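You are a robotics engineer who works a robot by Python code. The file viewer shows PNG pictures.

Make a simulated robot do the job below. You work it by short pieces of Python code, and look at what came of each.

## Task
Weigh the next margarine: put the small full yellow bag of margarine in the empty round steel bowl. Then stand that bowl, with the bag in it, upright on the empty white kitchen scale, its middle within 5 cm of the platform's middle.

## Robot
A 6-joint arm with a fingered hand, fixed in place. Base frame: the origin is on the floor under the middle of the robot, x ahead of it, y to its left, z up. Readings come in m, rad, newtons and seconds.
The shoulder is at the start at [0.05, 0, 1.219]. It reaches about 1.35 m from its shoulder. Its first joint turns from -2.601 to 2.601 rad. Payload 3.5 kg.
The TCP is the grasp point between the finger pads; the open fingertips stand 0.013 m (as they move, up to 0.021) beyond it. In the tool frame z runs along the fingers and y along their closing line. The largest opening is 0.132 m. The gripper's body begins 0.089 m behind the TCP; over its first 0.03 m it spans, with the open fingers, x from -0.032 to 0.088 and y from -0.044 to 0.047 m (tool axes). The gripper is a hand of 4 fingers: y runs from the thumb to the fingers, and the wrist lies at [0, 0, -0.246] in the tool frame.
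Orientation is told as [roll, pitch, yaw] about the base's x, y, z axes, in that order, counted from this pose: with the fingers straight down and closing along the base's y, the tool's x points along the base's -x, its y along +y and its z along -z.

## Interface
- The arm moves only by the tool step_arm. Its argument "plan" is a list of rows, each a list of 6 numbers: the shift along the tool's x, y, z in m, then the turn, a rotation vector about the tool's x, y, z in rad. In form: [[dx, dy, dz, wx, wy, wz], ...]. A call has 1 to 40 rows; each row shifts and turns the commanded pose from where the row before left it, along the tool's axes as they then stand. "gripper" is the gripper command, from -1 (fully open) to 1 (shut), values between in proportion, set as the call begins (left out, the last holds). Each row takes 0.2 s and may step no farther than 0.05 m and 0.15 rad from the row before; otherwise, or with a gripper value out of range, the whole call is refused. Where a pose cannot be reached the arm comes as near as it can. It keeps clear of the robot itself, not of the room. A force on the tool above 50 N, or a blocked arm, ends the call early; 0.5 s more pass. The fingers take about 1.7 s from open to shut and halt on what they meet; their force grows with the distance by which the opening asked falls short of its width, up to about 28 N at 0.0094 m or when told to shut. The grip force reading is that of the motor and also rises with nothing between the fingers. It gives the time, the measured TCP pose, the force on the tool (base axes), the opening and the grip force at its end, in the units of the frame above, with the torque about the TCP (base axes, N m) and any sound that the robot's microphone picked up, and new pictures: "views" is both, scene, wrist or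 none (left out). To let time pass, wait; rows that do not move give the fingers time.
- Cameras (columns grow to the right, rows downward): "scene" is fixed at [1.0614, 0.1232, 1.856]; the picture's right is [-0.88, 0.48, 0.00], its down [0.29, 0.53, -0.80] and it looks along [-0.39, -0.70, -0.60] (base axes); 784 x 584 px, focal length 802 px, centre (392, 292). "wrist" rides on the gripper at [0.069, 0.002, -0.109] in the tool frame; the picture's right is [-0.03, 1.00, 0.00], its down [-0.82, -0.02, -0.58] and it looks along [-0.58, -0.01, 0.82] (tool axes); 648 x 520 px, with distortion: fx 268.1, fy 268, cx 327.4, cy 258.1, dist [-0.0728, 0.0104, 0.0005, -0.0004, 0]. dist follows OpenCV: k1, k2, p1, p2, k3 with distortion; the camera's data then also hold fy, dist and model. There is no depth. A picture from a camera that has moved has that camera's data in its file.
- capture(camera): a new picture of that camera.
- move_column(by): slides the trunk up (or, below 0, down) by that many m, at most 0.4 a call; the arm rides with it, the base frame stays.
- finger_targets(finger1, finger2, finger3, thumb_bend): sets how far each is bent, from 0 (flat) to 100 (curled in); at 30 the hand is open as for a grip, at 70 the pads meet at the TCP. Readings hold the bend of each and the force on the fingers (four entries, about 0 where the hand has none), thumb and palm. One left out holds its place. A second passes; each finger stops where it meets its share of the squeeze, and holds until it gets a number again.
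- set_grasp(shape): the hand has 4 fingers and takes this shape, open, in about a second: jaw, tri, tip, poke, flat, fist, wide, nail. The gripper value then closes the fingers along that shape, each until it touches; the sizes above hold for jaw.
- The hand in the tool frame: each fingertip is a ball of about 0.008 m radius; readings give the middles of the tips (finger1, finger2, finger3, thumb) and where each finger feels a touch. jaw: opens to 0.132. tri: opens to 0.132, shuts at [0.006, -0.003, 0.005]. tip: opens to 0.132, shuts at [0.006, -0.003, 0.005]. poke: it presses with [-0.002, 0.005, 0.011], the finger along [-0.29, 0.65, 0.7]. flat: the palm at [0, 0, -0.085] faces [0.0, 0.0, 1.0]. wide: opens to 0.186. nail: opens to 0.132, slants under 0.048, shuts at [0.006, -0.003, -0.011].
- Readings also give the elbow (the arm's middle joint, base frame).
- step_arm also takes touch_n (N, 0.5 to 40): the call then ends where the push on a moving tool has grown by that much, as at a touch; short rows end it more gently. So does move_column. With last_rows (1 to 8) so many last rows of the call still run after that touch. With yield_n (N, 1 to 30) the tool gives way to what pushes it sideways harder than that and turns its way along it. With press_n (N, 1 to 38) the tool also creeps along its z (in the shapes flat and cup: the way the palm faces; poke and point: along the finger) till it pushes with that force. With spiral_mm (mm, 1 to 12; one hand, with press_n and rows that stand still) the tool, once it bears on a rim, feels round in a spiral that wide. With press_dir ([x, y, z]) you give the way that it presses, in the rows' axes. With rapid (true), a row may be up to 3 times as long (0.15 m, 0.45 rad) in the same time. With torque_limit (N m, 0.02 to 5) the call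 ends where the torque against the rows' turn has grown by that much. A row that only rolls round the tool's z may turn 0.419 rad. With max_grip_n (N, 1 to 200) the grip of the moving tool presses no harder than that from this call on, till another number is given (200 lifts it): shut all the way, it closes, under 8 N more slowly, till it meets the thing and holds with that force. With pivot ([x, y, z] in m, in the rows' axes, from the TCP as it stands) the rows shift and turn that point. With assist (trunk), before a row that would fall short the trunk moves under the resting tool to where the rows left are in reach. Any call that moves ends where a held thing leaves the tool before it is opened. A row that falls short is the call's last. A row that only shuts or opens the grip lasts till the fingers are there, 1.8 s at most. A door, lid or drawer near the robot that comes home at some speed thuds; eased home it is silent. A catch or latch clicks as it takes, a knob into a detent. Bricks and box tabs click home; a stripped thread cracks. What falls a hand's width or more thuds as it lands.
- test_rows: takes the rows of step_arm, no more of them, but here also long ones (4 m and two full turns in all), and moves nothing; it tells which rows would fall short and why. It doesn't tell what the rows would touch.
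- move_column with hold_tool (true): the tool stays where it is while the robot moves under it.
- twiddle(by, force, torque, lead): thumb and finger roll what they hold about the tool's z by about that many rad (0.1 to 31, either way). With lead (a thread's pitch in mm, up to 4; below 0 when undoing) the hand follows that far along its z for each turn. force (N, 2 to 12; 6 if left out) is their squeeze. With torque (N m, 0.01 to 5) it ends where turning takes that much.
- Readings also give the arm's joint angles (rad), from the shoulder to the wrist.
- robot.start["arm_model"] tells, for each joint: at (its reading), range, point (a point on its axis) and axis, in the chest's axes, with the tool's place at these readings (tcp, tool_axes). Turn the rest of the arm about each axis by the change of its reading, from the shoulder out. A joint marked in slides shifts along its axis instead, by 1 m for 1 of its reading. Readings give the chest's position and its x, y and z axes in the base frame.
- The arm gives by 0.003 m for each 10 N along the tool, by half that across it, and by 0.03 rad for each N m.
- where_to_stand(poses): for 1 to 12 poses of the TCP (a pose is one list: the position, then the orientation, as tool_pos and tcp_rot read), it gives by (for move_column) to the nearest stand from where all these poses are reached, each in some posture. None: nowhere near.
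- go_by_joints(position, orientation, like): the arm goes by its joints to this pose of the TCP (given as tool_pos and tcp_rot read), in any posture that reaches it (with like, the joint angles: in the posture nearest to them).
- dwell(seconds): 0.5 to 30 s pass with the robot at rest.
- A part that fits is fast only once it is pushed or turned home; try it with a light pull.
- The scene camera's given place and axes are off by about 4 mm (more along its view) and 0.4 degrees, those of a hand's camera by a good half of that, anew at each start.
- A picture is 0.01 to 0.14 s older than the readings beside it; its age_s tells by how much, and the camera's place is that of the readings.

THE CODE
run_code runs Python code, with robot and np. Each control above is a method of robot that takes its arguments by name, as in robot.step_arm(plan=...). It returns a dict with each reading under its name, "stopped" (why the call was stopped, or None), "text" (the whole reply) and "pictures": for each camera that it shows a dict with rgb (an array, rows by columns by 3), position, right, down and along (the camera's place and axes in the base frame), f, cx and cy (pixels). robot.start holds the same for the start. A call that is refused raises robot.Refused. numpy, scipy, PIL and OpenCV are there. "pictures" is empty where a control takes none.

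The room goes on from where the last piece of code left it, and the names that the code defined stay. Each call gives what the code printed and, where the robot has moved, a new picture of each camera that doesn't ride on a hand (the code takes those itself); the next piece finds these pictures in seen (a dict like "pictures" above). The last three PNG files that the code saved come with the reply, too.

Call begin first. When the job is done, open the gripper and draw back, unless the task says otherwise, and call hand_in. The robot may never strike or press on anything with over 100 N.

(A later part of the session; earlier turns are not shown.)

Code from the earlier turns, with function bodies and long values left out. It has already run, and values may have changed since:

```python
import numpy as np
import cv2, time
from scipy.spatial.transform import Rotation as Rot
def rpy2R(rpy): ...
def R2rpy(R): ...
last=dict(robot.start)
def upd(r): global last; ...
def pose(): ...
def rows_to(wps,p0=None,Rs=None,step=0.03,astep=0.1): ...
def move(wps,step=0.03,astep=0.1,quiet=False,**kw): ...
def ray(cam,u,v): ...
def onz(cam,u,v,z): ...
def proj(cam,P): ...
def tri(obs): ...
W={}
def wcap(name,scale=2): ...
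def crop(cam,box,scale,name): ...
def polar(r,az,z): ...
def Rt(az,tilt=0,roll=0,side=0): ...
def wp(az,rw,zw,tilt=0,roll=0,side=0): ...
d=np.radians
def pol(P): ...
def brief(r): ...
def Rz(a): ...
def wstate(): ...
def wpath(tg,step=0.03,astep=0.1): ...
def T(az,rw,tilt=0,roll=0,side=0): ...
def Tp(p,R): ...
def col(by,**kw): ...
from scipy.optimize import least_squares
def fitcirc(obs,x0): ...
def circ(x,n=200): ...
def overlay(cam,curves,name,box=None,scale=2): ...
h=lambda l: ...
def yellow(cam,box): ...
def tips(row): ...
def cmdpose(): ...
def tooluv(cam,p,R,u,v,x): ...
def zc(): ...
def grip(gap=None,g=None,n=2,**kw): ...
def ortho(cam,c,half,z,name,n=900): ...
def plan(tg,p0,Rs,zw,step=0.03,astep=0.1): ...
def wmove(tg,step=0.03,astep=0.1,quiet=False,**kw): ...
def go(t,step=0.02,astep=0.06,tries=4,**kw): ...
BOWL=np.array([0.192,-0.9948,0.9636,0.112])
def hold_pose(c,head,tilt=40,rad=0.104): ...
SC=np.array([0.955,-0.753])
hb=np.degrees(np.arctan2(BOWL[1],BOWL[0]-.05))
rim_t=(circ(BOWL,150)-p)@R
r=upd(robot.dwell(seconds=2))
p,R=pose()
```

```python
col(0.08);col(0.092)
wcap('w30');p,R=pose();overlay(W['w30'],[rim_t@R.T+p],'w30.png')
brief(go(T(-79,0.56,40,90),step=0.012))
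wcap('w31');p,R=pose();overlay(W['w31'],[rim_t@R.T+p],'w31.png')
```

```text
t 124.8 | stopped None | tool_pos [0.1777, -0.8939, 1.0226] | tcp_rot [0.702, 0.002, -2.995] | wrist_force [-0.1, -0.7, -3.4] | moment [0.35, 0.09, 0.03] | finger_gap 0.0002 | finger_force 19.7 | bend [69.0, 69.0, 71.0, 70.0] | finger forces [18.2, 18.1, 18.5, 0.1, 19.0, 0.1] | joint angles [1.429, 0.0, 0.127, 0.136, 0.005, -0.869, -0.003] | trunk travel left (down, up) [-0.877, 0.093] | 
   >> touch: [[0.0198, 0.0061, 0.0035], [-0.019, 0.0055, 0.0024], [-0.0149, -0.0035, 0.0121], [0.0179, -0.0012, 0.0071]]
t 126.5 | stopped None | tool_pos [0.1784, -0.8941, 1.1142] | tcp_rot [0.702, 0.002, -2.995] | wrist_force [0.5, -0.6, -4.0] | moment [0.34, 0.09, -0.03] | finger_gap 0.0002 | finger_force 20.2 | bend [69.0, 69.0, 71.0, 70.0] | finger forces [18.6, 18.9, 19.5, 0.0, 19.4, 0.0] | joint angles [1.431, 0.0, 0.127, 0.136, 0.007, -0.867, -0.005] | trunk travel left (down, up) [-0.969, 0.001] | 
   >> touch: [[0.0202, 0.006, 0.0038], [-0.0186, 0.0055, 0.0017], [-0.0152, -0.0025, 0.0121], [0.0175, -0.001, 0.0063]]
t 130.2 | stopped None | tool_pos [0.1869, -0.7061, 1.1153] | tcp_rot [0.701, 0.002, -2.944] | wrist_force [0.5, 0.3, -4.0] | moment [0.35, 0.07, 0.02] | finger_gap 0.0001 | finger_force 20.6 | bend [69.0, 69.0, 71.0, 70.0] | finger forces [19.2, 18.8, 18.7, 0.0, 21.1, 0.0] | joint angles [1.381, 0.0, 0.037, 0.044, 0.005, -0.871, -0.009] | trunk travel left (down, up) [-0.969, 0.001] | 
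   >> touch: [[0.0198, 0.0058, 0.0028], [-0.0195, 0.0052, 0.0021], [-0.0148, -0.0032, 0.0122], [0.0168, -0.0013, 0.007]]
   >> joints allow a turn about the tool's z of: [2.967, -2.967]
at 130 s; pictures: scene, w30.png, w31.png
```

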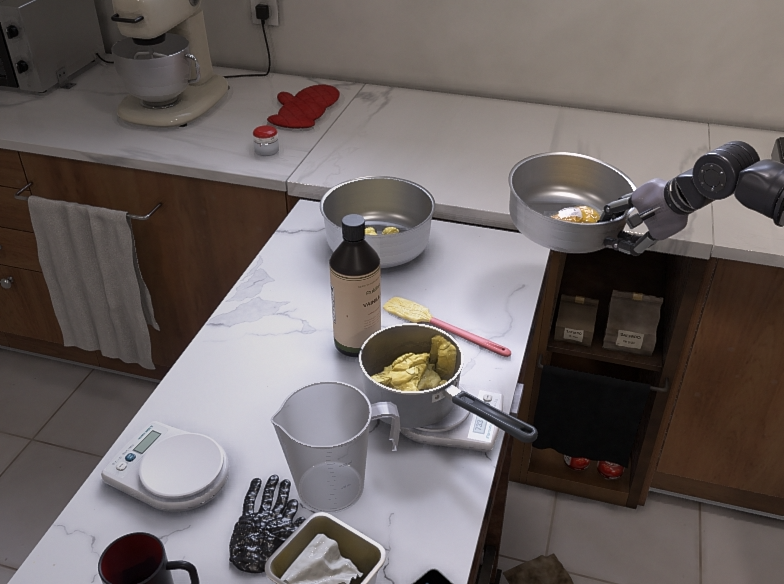

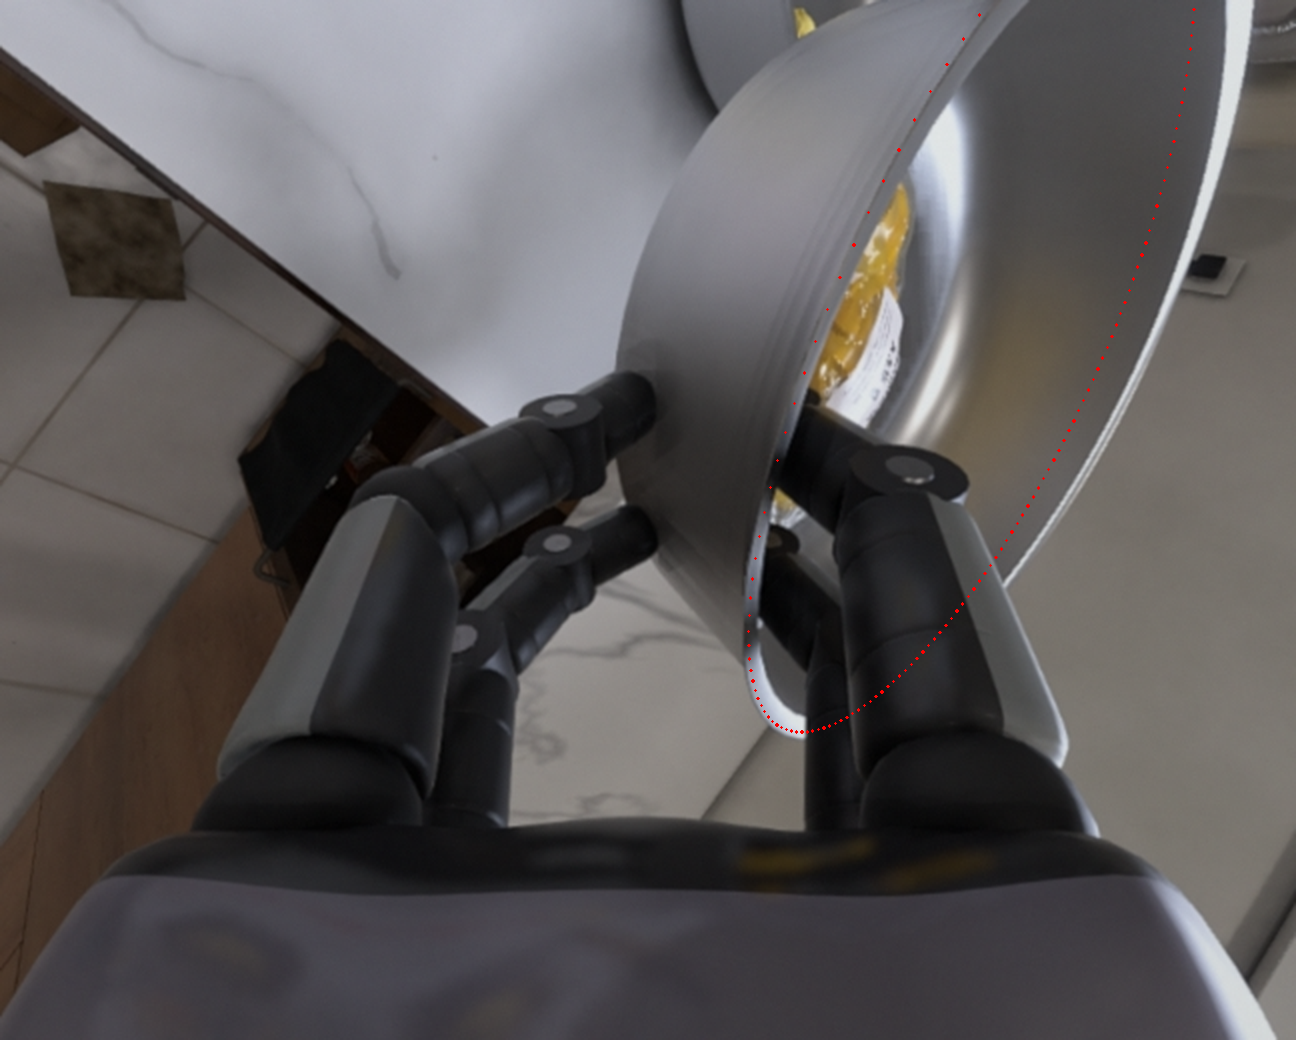

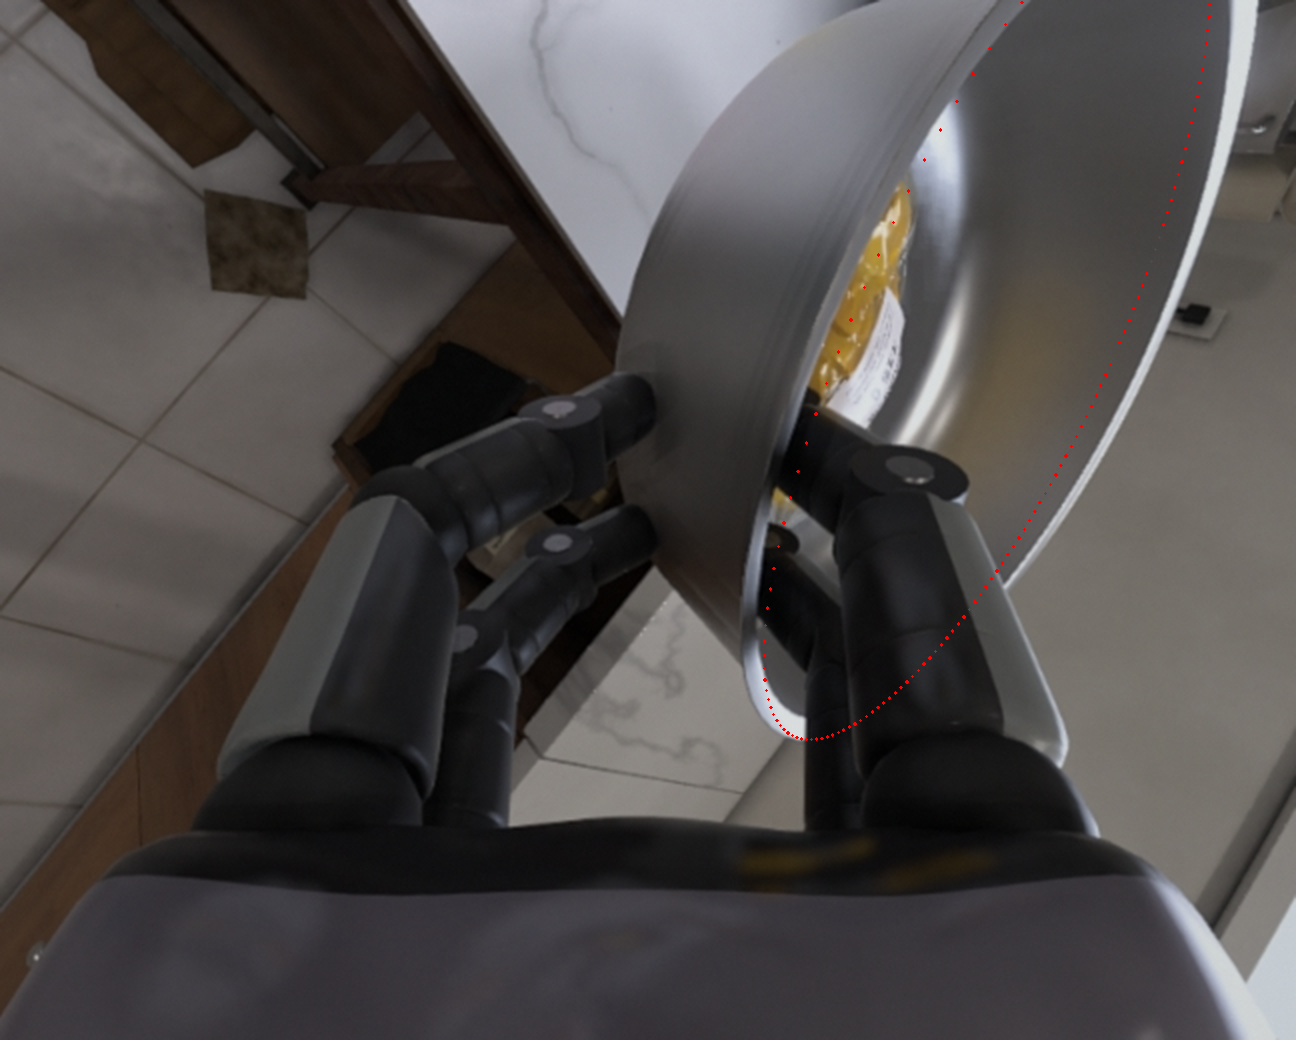

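```python
brief(go(T(-56,0.56,40,90),step=0.014))
wcap('w32')
```

```text
t 134.9 | stopped None | tool_pos [0.4522, -0.5962, 1.1147] | tcp_rot [0.695, 0.001, -2.55] | wrist_force [-0.3, -0.1, -3.5] | moment [0.31, 0.18, 0.0] | finger_gap 0.0007 | finger_force 19.5 | bend [70.0, 69.0, 71.0, 71.0] | finger forces [19.1, 19.4, 19.8, 0.1, 20.0, 0.0] | joint angles [0.977, 0.0, 0.037, 0.044, -0.002, -0.876, 0.002] | trunk travel left (down, up) [-0.969, 0.001] | 
   >> touch: [[0.02, 0.0047, 0.0025], [-0.0188, 0.0056, 0.0019], [-0.0151, -0.0032, 0.012], [0.0174, -0.002, 0.0075]]
   >> joints allow a turn about the tool's z of: [2.967, -2.967]
at 135 s; pictures: scene, w32.png
```

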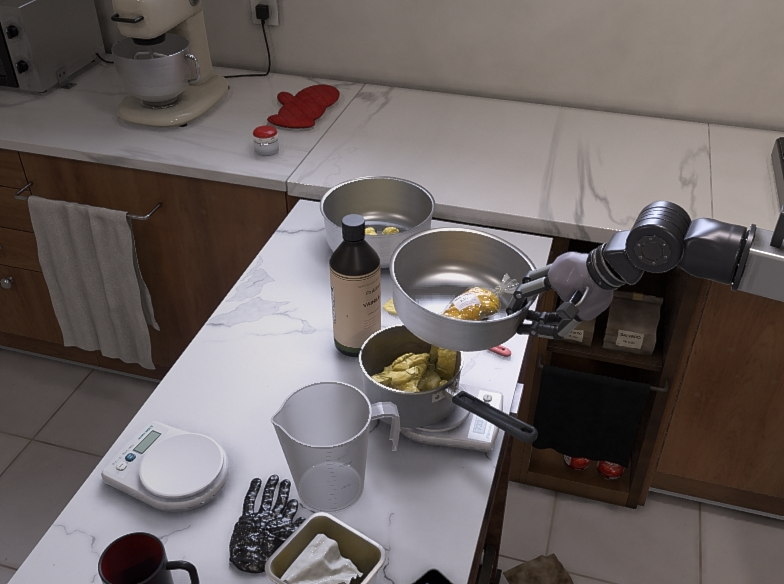

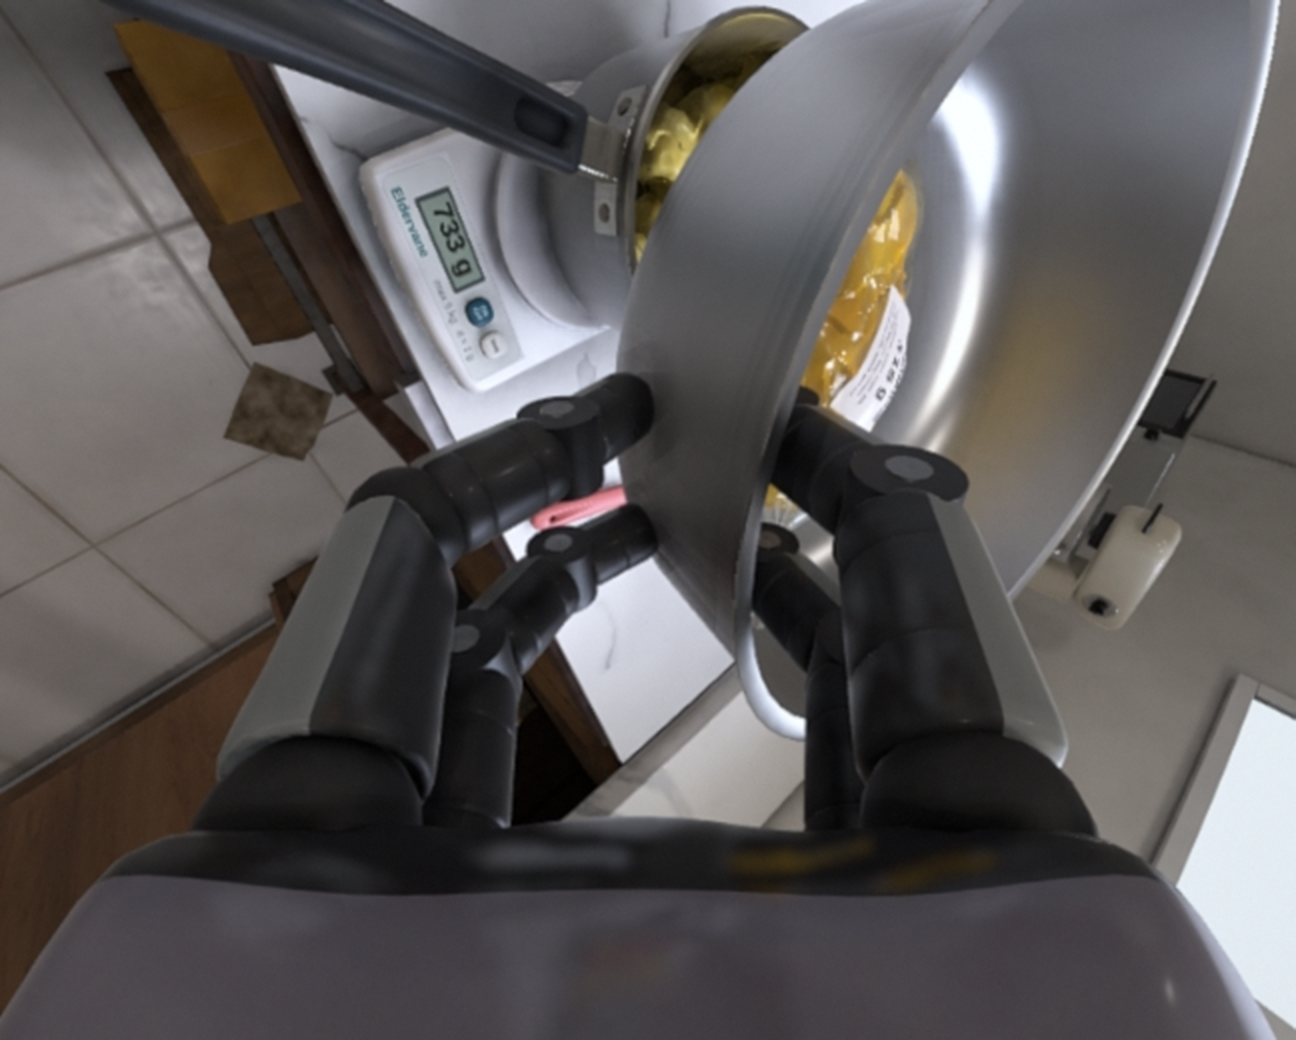

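```python
r=upd(robot.step_arm(plan=[[0]*6]*2,max_grip_n=16));brief(r)
w0=W['w0'];R00=rpy2R([0,0,0.001])
CT=dict(w0);CT['position']=np.array([0.069,0.002,-0.109])
for k in ['right','down','along']: CT[k]=R00.T@np.array(w0[k])
Rg=Rt(d(hb),d(40),d(90));pg=np.array([0.1783,-0.8935,0.9237])
c_t=Rg.T@(BOWL[:3]-pg); piv=np.array([0,0.003,0.005])
th=np.linspace(0,2*np.pi,720);ring=np.stack([np.cos(th),np.sin(th),0*th],1)
def bowl_t(x):
    Q=Rot.from_rotvec(x[:3]).as_matrix();return Q@(c_t-piv)+piv+x[3:6],Q@Rg.T
def fitbowl(pts):
    def res(x):
        c,A=bowl_t(x);q=proj(CT,c+0.112*ring@A.T).astype(np.float32).reshape(-1,1,2)
        return np.array([cv2.pointPolygonTest(q,(float(a),float(b)),True) for a,b in pts]+list(x[3:6]/0.002))
    def jac(x):
        return np.stack([(res(x+e)-res(x-e))/(2*e.sum()) for e in np.diag([2e-3]*3+[3e-4]*3)],1)
    s=least_squares(res,np.zeros(6),jac=jac);return s.x,np.round(s.fun,1)
def report(x):
    c,A=bowl_t(x);p,R=pose();n=R@A[:,2]
    base=c-0.0846*A[:,2]
    prof=np.vstack([base+rr*ring@A.T+hh*A[:,2] for rr,hh in [(0.08,0),(0.092,0.005),(0.1,0.02)]])@R.T+p
    print('x',np.degrees(x[:3]),x[3:],'tilt',np.degrees(np.arccos(n[2])),'n',n,'base',R@base+p,'lowest',prof[:,2].min())
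x25,f=fitbowl(h([(1197,0),(1150,240),(1065,440),(805,731),(762,650),(775,520),(845,300),(1000,0)]));print(f,np.degrees(x25[:3]),x25[3:])
x32,f=fitbowl(h([(1280,0),(1228,225),(1150,400),(1015,595),(790,737),(733,650),(745,545),(822,285),(985,0)]));print(f);report(x32)
wcap('w33');c,A=bowl_t(x32);ct=dict(CT);ct['rgb']=W['w33']['rgb'];overlay(ct,[c+0.112*ring[::5]@A.T],'w33.png')
```

```text
t 135.8 | stopped None | tool_pos [0.4527, -0.5965, 1.1147] | tcp_rot [0.695, 0.001, -2.55] | wrist_force [-1.0, 0.0, -3.4] | moment [0.3, 0.15, -0.02] | finger_gap 0.0003 | finger_force 15.6 | bend [69.0, 69.0, 71.0, 70.0] | finger forces [16.7, 17.4, 18.0, 0.1, 17.6, 0.0] | joint angles [0.977, 0.0, 0.037, 0.044, 0.0, -0.876, 0.002] | trunk travel left (down, up) [-0.969, 0.001] | 
   >> mean force: [-0.15, -0.41, -3.47]
   >> touch: [[0.0198, 0.0048, 0.002], [-0.0189, 0.0065, 0.0022], [-0.0144, -0.0026, 0.0121], [0.0168, -0.0018, 0.0075]]
   >> joints allow a turn about the tool's z of: [2.967, -2.967]
[ 0.3 -0.8  0.5  0.1  0.5 -0.5  0.4 -0.1  0.   1.1  0.3] [-0.2277  0.3064 -0.7801] [0.     0.0023 0.0005]
[ 0.8 -1.2 -0.7  1.1  0.3 -1.5  1.8  0.1 -0.5  0.   0.8  0.4]
x [-6.5622  1.1534 -1.531 ] [0.0001 0.0015 0.0007] tilt 6.383530886921193 n [-0.063   0.0916  0.9938] base [ 0.5151 -0.6847  1.0814] lowest 1.0725479186076468
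at 136 s; pictures: scene, w33.png
```

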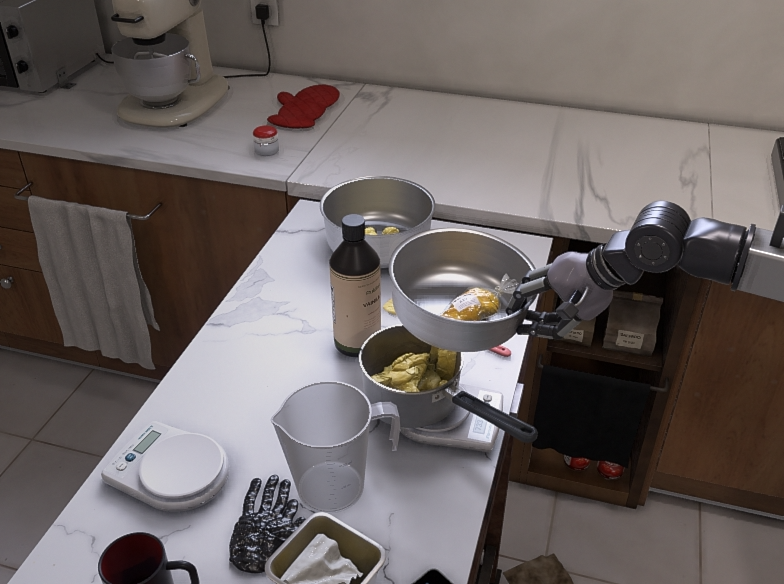

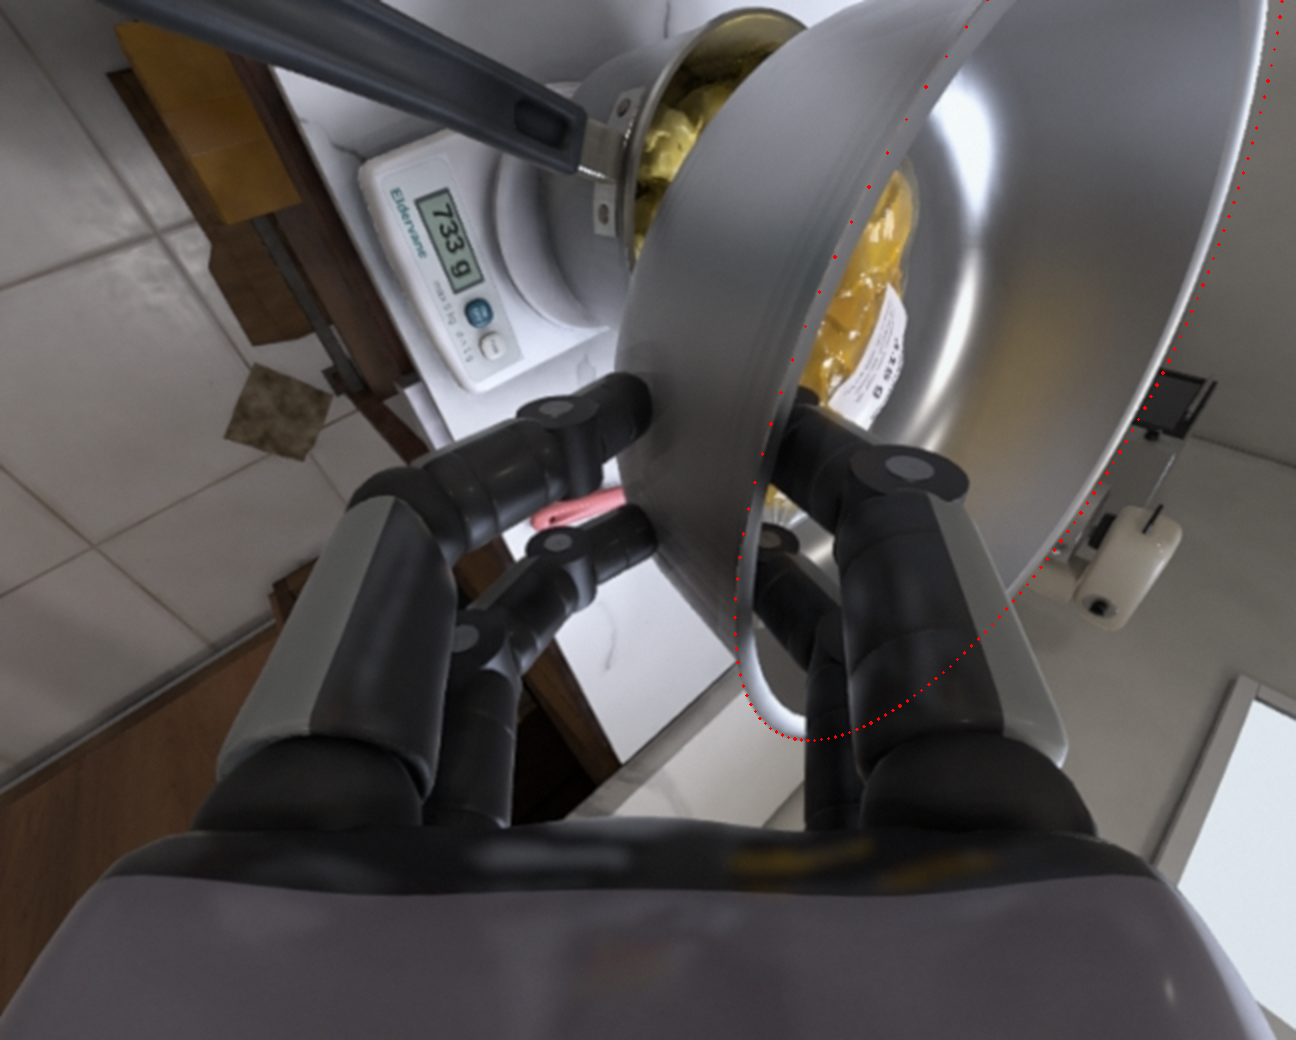

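```python
brief(go(T(-33,0.60,40,90),step=0.015))
wcap('w34')
brief(go(hold_pose(SC,-78,40,0.106),step=0.014,astep=0.04))
wcap('w35')
```

```text
t 140.5 | stopped None | tool_pos [0.6855, -0.4135, 1.1137] | tcp_rot [0.695, -0.002, -2.146] | wrist_force [-0.1, 0.3, -3.5] | moment [0.2, 0.31, 0.02] | finger_gap 0.0003 | finger_force 15.9 | bend [69.0, 69.0, 71.0, 70.0] | finger forces [15.9, 16.4, 16.6, 0.0, 16.8, 0.0] | joint angles [0.574, 0.0, 0.058, 0.063, 0.0, -0.876, -0.002] | trunk travel left (down, up) [-0.969, 0.001] | 
   >> touch: [[0.0201, 0.0059, 0.0019], [-0.0192, 0.006, 0.0021], [-0.0152, -0.0035, 0.0123], [0.0165, -0.0026, 0.0063]]
   >> joints allow a turn about the tool's z of: [2.967, -2.967]
t 146.8 | stopped None | tool_pos [0.9334, -0.6501, 1.1143] | tcp_rot [0.694, -0.006, -2.933] | wrist_force [-1.5, -0.5, -4.2] | moment [0.37, 0.1, 0.02] | finger_gap 0.0011 | finger_force 15.7 | bend [69.0, 69.0, 71.0, 70.0] | finger forces [16.3, 16.6, 16.6, 0.1, 17.1, 0.0] | joint angles [0.525, 0.0, 0.25, 0.255, -0.56, -1.131, 0.963] | trunk travel left (down, up) [-0.969, 0.001] | 
   >> touch: [[0.0191, 0.007, 0.0024], [-0.0193, 0.0054, 0.002], [-0.0154, -0.0033, 0.0118], [0.017, -0.0018, 0.0071]]
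   >> joints allow a turn about the tool's z of: [1.92, -3.84]
at 147 s; pictures: scene, w34.png, w35.png
```

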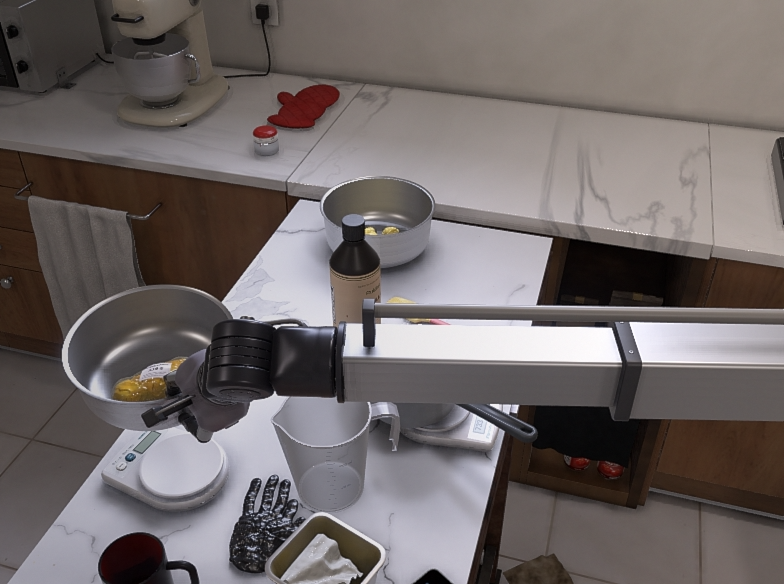

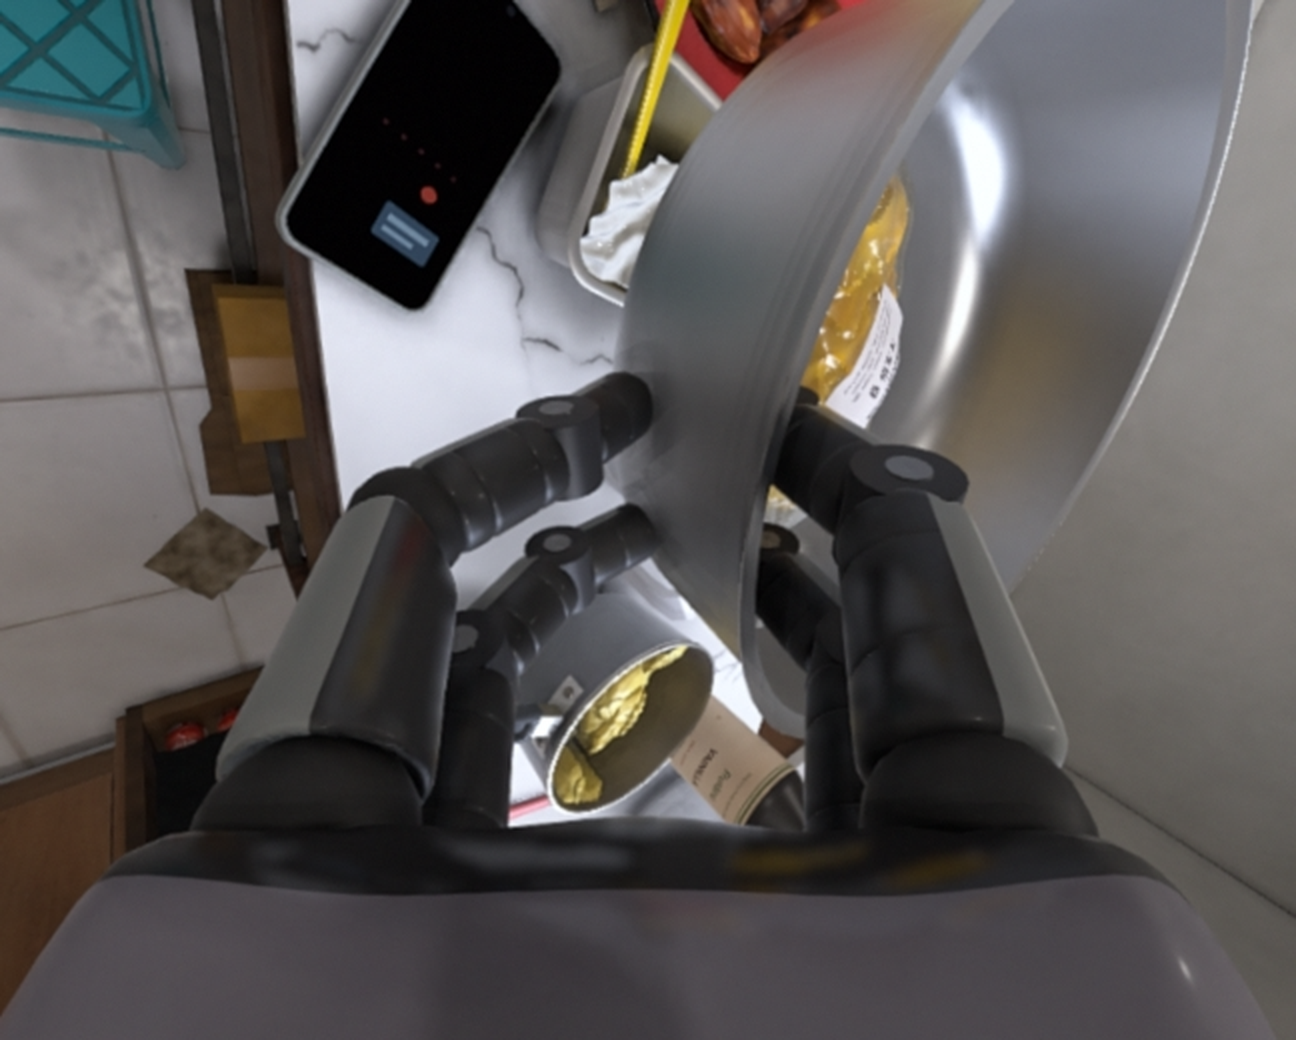

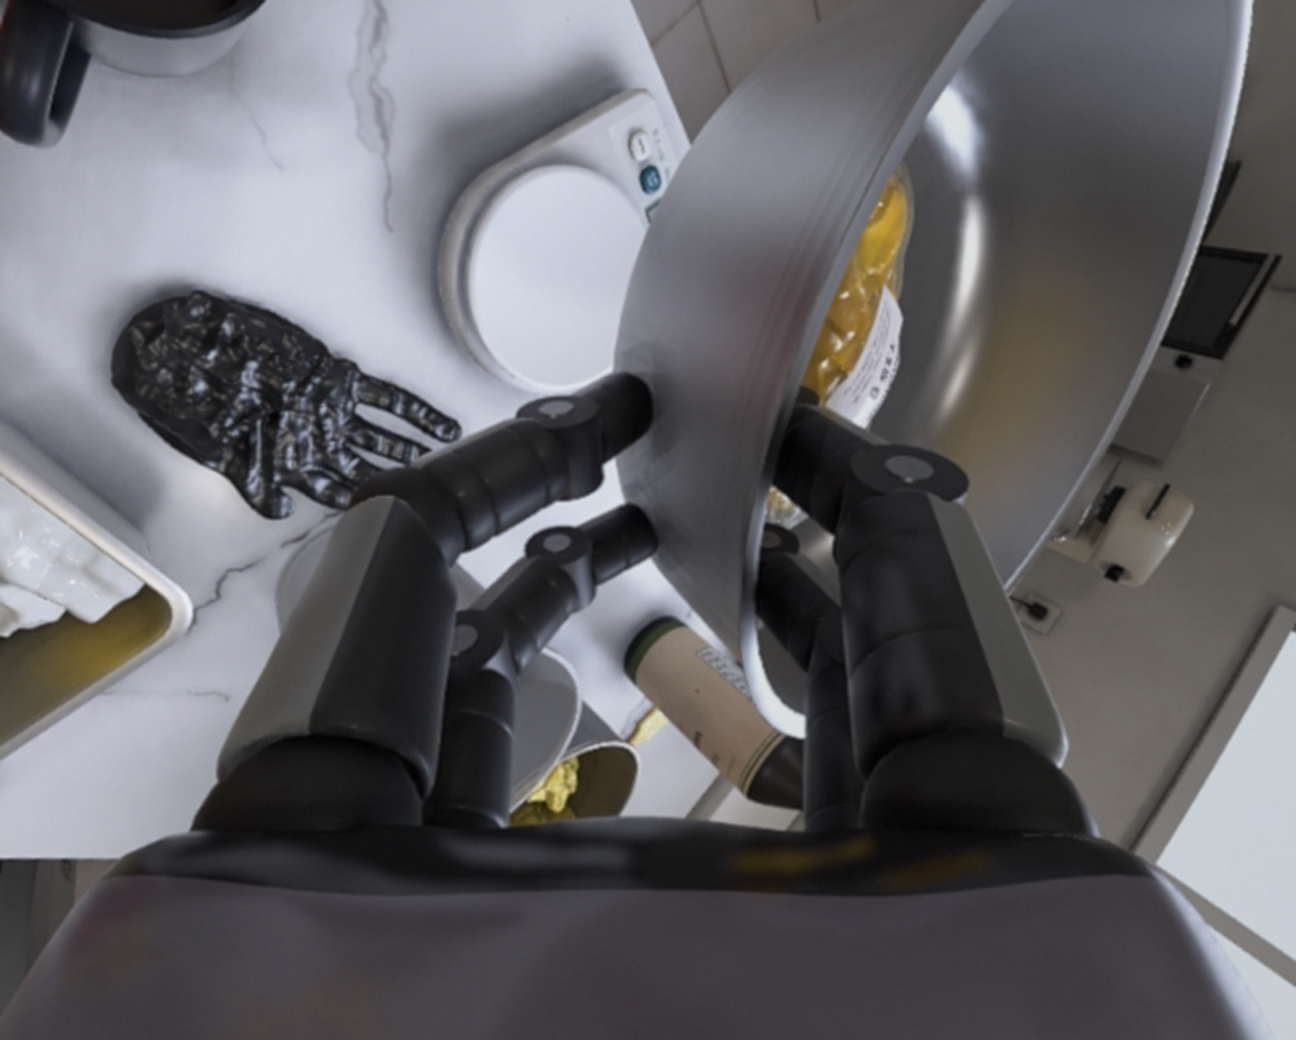

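```python
x35,f=fitbowl(h([(1253,0),(1208,225),(1133,400),(1008,590),(790,735),(741,650),(752,545),(828,285),(985,0)]));print(f);report(x35)
def level_target(x,head=-78):
    c,A=bowl_t(x);R=Rt(d(head),d(40),d(90));n=R@A[:,2]
    ax=np.cross(n,[0,0,1]);R=Rot.from_rotvec(ax/np.linalg.norm(ax)*np.arccos(n[2])).as_matrix()@R
    base=R@(c-0.0846*A[:,2]);return np.array([SC[0],SC[1],0])-base,R
pt,Rl=level_target(x35);print(pt,np.degrees(np.arccos(-Rl[2,2])))
brief(go(Tp(pt,Rl),step=0.01,astep=0.025));report(x35)
col(-0.09,touch_n=3)
report(x35)
wcap('w36');c,A=bowl_t(x35);ct=dict(CT);ct['rgb']=W['w36']['rgb'];overlay(ct,[c+0.112*ring[::5]@A.T],'w36.png')
```

```text
[ 1.  -1.6 -0.6  1.3  0.1 -1.1  1.4  0.3 -0.6  0.   0.9  0.3]
x [-4.9093  0.6048 -1.5293] [0.     0.0018 0.0006] tilt 4.7462914220856565 n [-0.0033  0.0827  0.9966] base [ 0.9569 -0.7546  1.0782] lowest 1.0715949120006008
[ 0.9315 -0.6518  0.0447] 35.086698302493694
t 148.8 | stopped None | tool_pos [0.9309, -0.6516, 1.1017] | tcp_rot [0.615, 0.01, -2.937] | wrist_force [-0.7, -0.4, -4.0] | moment [0.34, 0.07, -0.01] | finger_gap 0.0011 | finger_force 15.9 | bend [69.0, 69.0, 71.0, 70.0] | finger forces [16.4, 16.5, 16.3, 0.0, 17.2, 0.1] | joint angles [0.543, 0.0, 0.253, 0.26, -0.471, -1.161, 0.925] | trunk travel left (down, up) [-0.969, 0.001] | 
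   >> touch: [[0.0206, 0.0064, 0.0026], [-0.019, 0.006, 0.0024], [-0.0152, -0.0036, 0.0118], [0.0168, -0.0014, 0.0074]]
   >> joints allow a turn about the tool's z of: [1.92, -3.84]
x [-4.9093  0.6048 -1.5293] [0.     0.0018 0.0006] tilt 0.19471788087204753 n [-0.0026  0.0022  1.    ] base [ 0.954  -0.753   1.0573] lowest 1.0570283177352258
t 155.2 | stopped None | tool_pos [0.9313, -0.6527, 1.0133] | tcp_rot [0.614, 0.012, -2.935] | wrist_force [-0.3, 0.1, -3.6] | moment [0.35, 0.1, -0.01] | finger_gap 0.0011 | finger_force 16.2 | bend [69.0, 69.0, 71.0, 70.0] | finger forces [16.2, 16.6, 16.5, 0.1, 16.8, 0.0] | joint angles [0.543, 0.0, 0.253, 0.26, -0.471, -1.161, 0.925] | trunk travel left (down, up) [-0.879, 0.091] | 
   >> touch: [[0.0202, 0.0061, 0.0013], [-0.0184, 0.0059, 0.002], [-0.0156, -0.0027, 0.0122], [0.0165, -0.0029, 0.0066]]
x [-4.9093  0.6048 -1.5293] [0.     0.0018 0.0006] tilt 0.25397857148855907 n [-0.0044  0.0008  1.    ] base [ 0.9547 -0.7539  0.9688] lowest 0.9684458547255299
at 155 s; pictures: scene, w36.png
```

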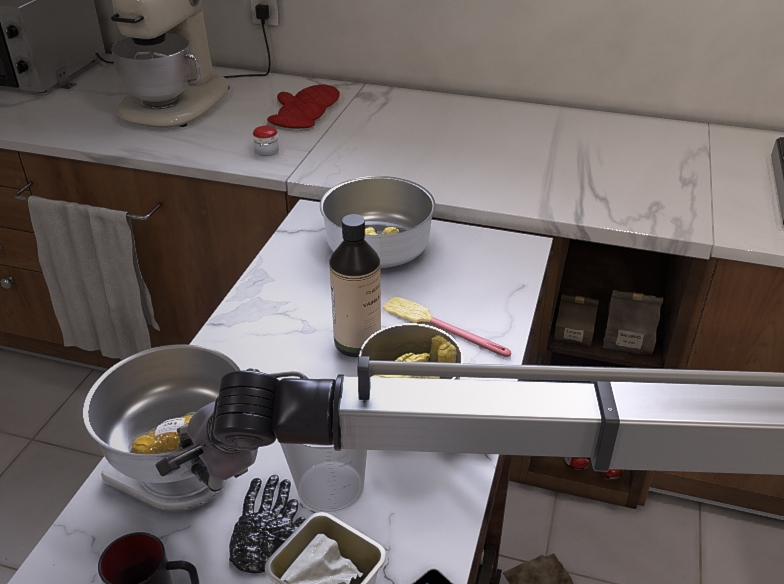

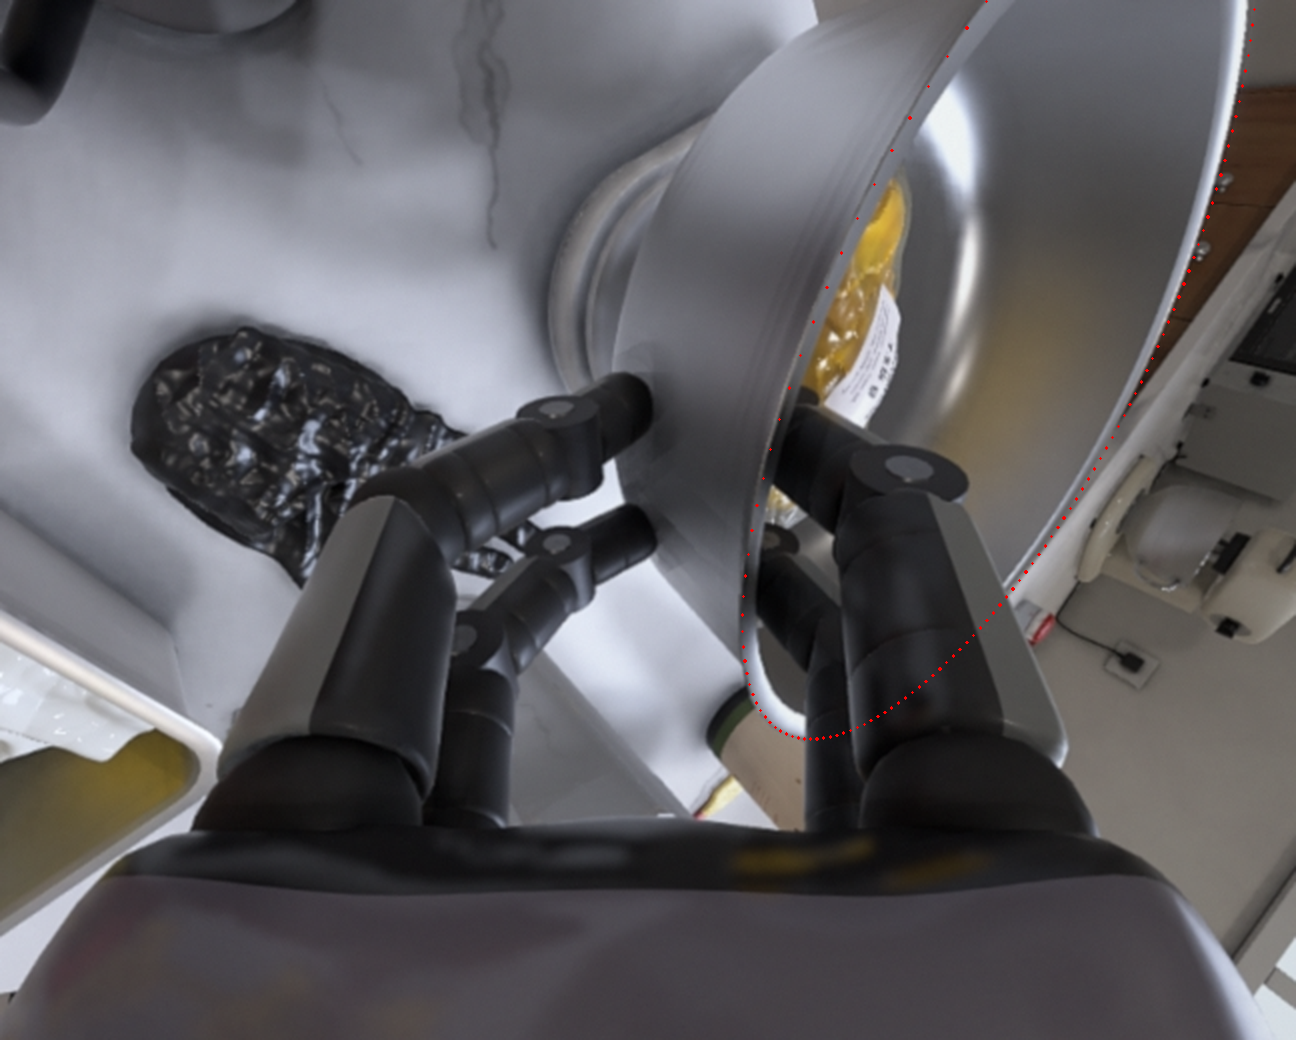

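```python
col(-0.045,touch_n=2.5)
if not last['stopped']: col(-0.022,touch_n=2.5)
r=upd(robot.dwell(seconds=0.8));brief(r);report(x35)
wcap('w37')
crop(robot.capture(camera='scene')['pictures']['scene'],(60,340,330,584),4,'c1.png')
```

```text
t 158.8 | stopped None | tool_pos [0.9317, -0.651, 0.967] | tcp_rot [0.614, 0.012, -2.935] | wrist_force [-0.9, 0.4, -2.9] | moment [0.32, 0.07, -0.01] | finger_gap 0.0011 | finger_force 15.5 | bend [69.0, 69.0, 71.0, 70.0] | finger forces [16.2, 16.5, 16.4, 0.0, 16.9, 0.0] | joint angles [0.543, 0.0, 0.253, 0.26, -0.471, -1.161, 0.925] | trunk travel left (down, up) [-0.834, 0.136] | 
   >> touch: [[0.0197, 0.0062, 0.0019], [-0.0189, 0.0061, 0.0022], [-0.0152, -0.0032, 0.0116], [0.0168, -0.0022, 0.0073]]
t 160.4 | stopped the force on the tool changed by as much as was asked; the commanded pose is now the measured one | tool_pos [0.9311, -0.6515, 0.9577] | tcp_rot [0.614, 0.012, -2.933] | wrist_force [0.2, 1.3, -2.6] | moment [0.36, 0.09, 0.04] | finger_gap 0.0008 | finger_force 16.1 | bend [70.0, 69.0, 71.0, 70.0] | finger forces [16.1, 17.3, 17.2, 0.0, 16.8, 0.0] | joint angles [0.543, 0.0, 0.253, 0.26, -0.469, -1.161, 0.923] | trunk travel left (down, up) [-0.824, 0.146] | 
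   >> touch: [[0.0198, 0.0048, 0.0028], [-0.0189, 0.0054, 0.0016], [-0.0158, -0.0028, 0.011], [0.0168, -0.0016, 0.0071]]
   >> stopped: the force on the tool changed by as much as was asked; the commanded pose is now the measured one
t 161.2 | stopped None | tool_pos [0.932, -0.6509, 0.9575] | tcp_rot [0.615, 0.013, -2.935] | wrist_force [0.0, -1.0, -2.6] | moment [0.34, 0.07, 0.02] | finger_gap 0.0007 | finger_force 15.9 | bend [70.0, 69.0, 71.0, 70.0] | finger forces [16.1, 16.5, 16.2, 0.1, 16.8, 0.0] | joint angles [0.543, 0.0, 0.253, 0.26, -0.471, -1.161, 0.925] | trunk travel left (down, up) [-0.824, 0.146] | 
   >> mean force: [0.05, -0.03, -3.4]
   >> touch: [[0.0196, 0.0051, 0.0032], [-0.0188, 0.0064, 0.0021], [-0.0155, -0.0032, 0.0104], [0.0167, -0.0023, 0.0074]]
x [-4.9093  0.6048 -1.5293] [0.     0.0018 0.0006] tilt 0.3301171962650314 n [-0.0055  0.0016  1.    ] base [ 0.9555 -0.7522  0.9131] lowest 0.9126456221199662
at 161 s; pictures: scene, w37.png, c1.png
```

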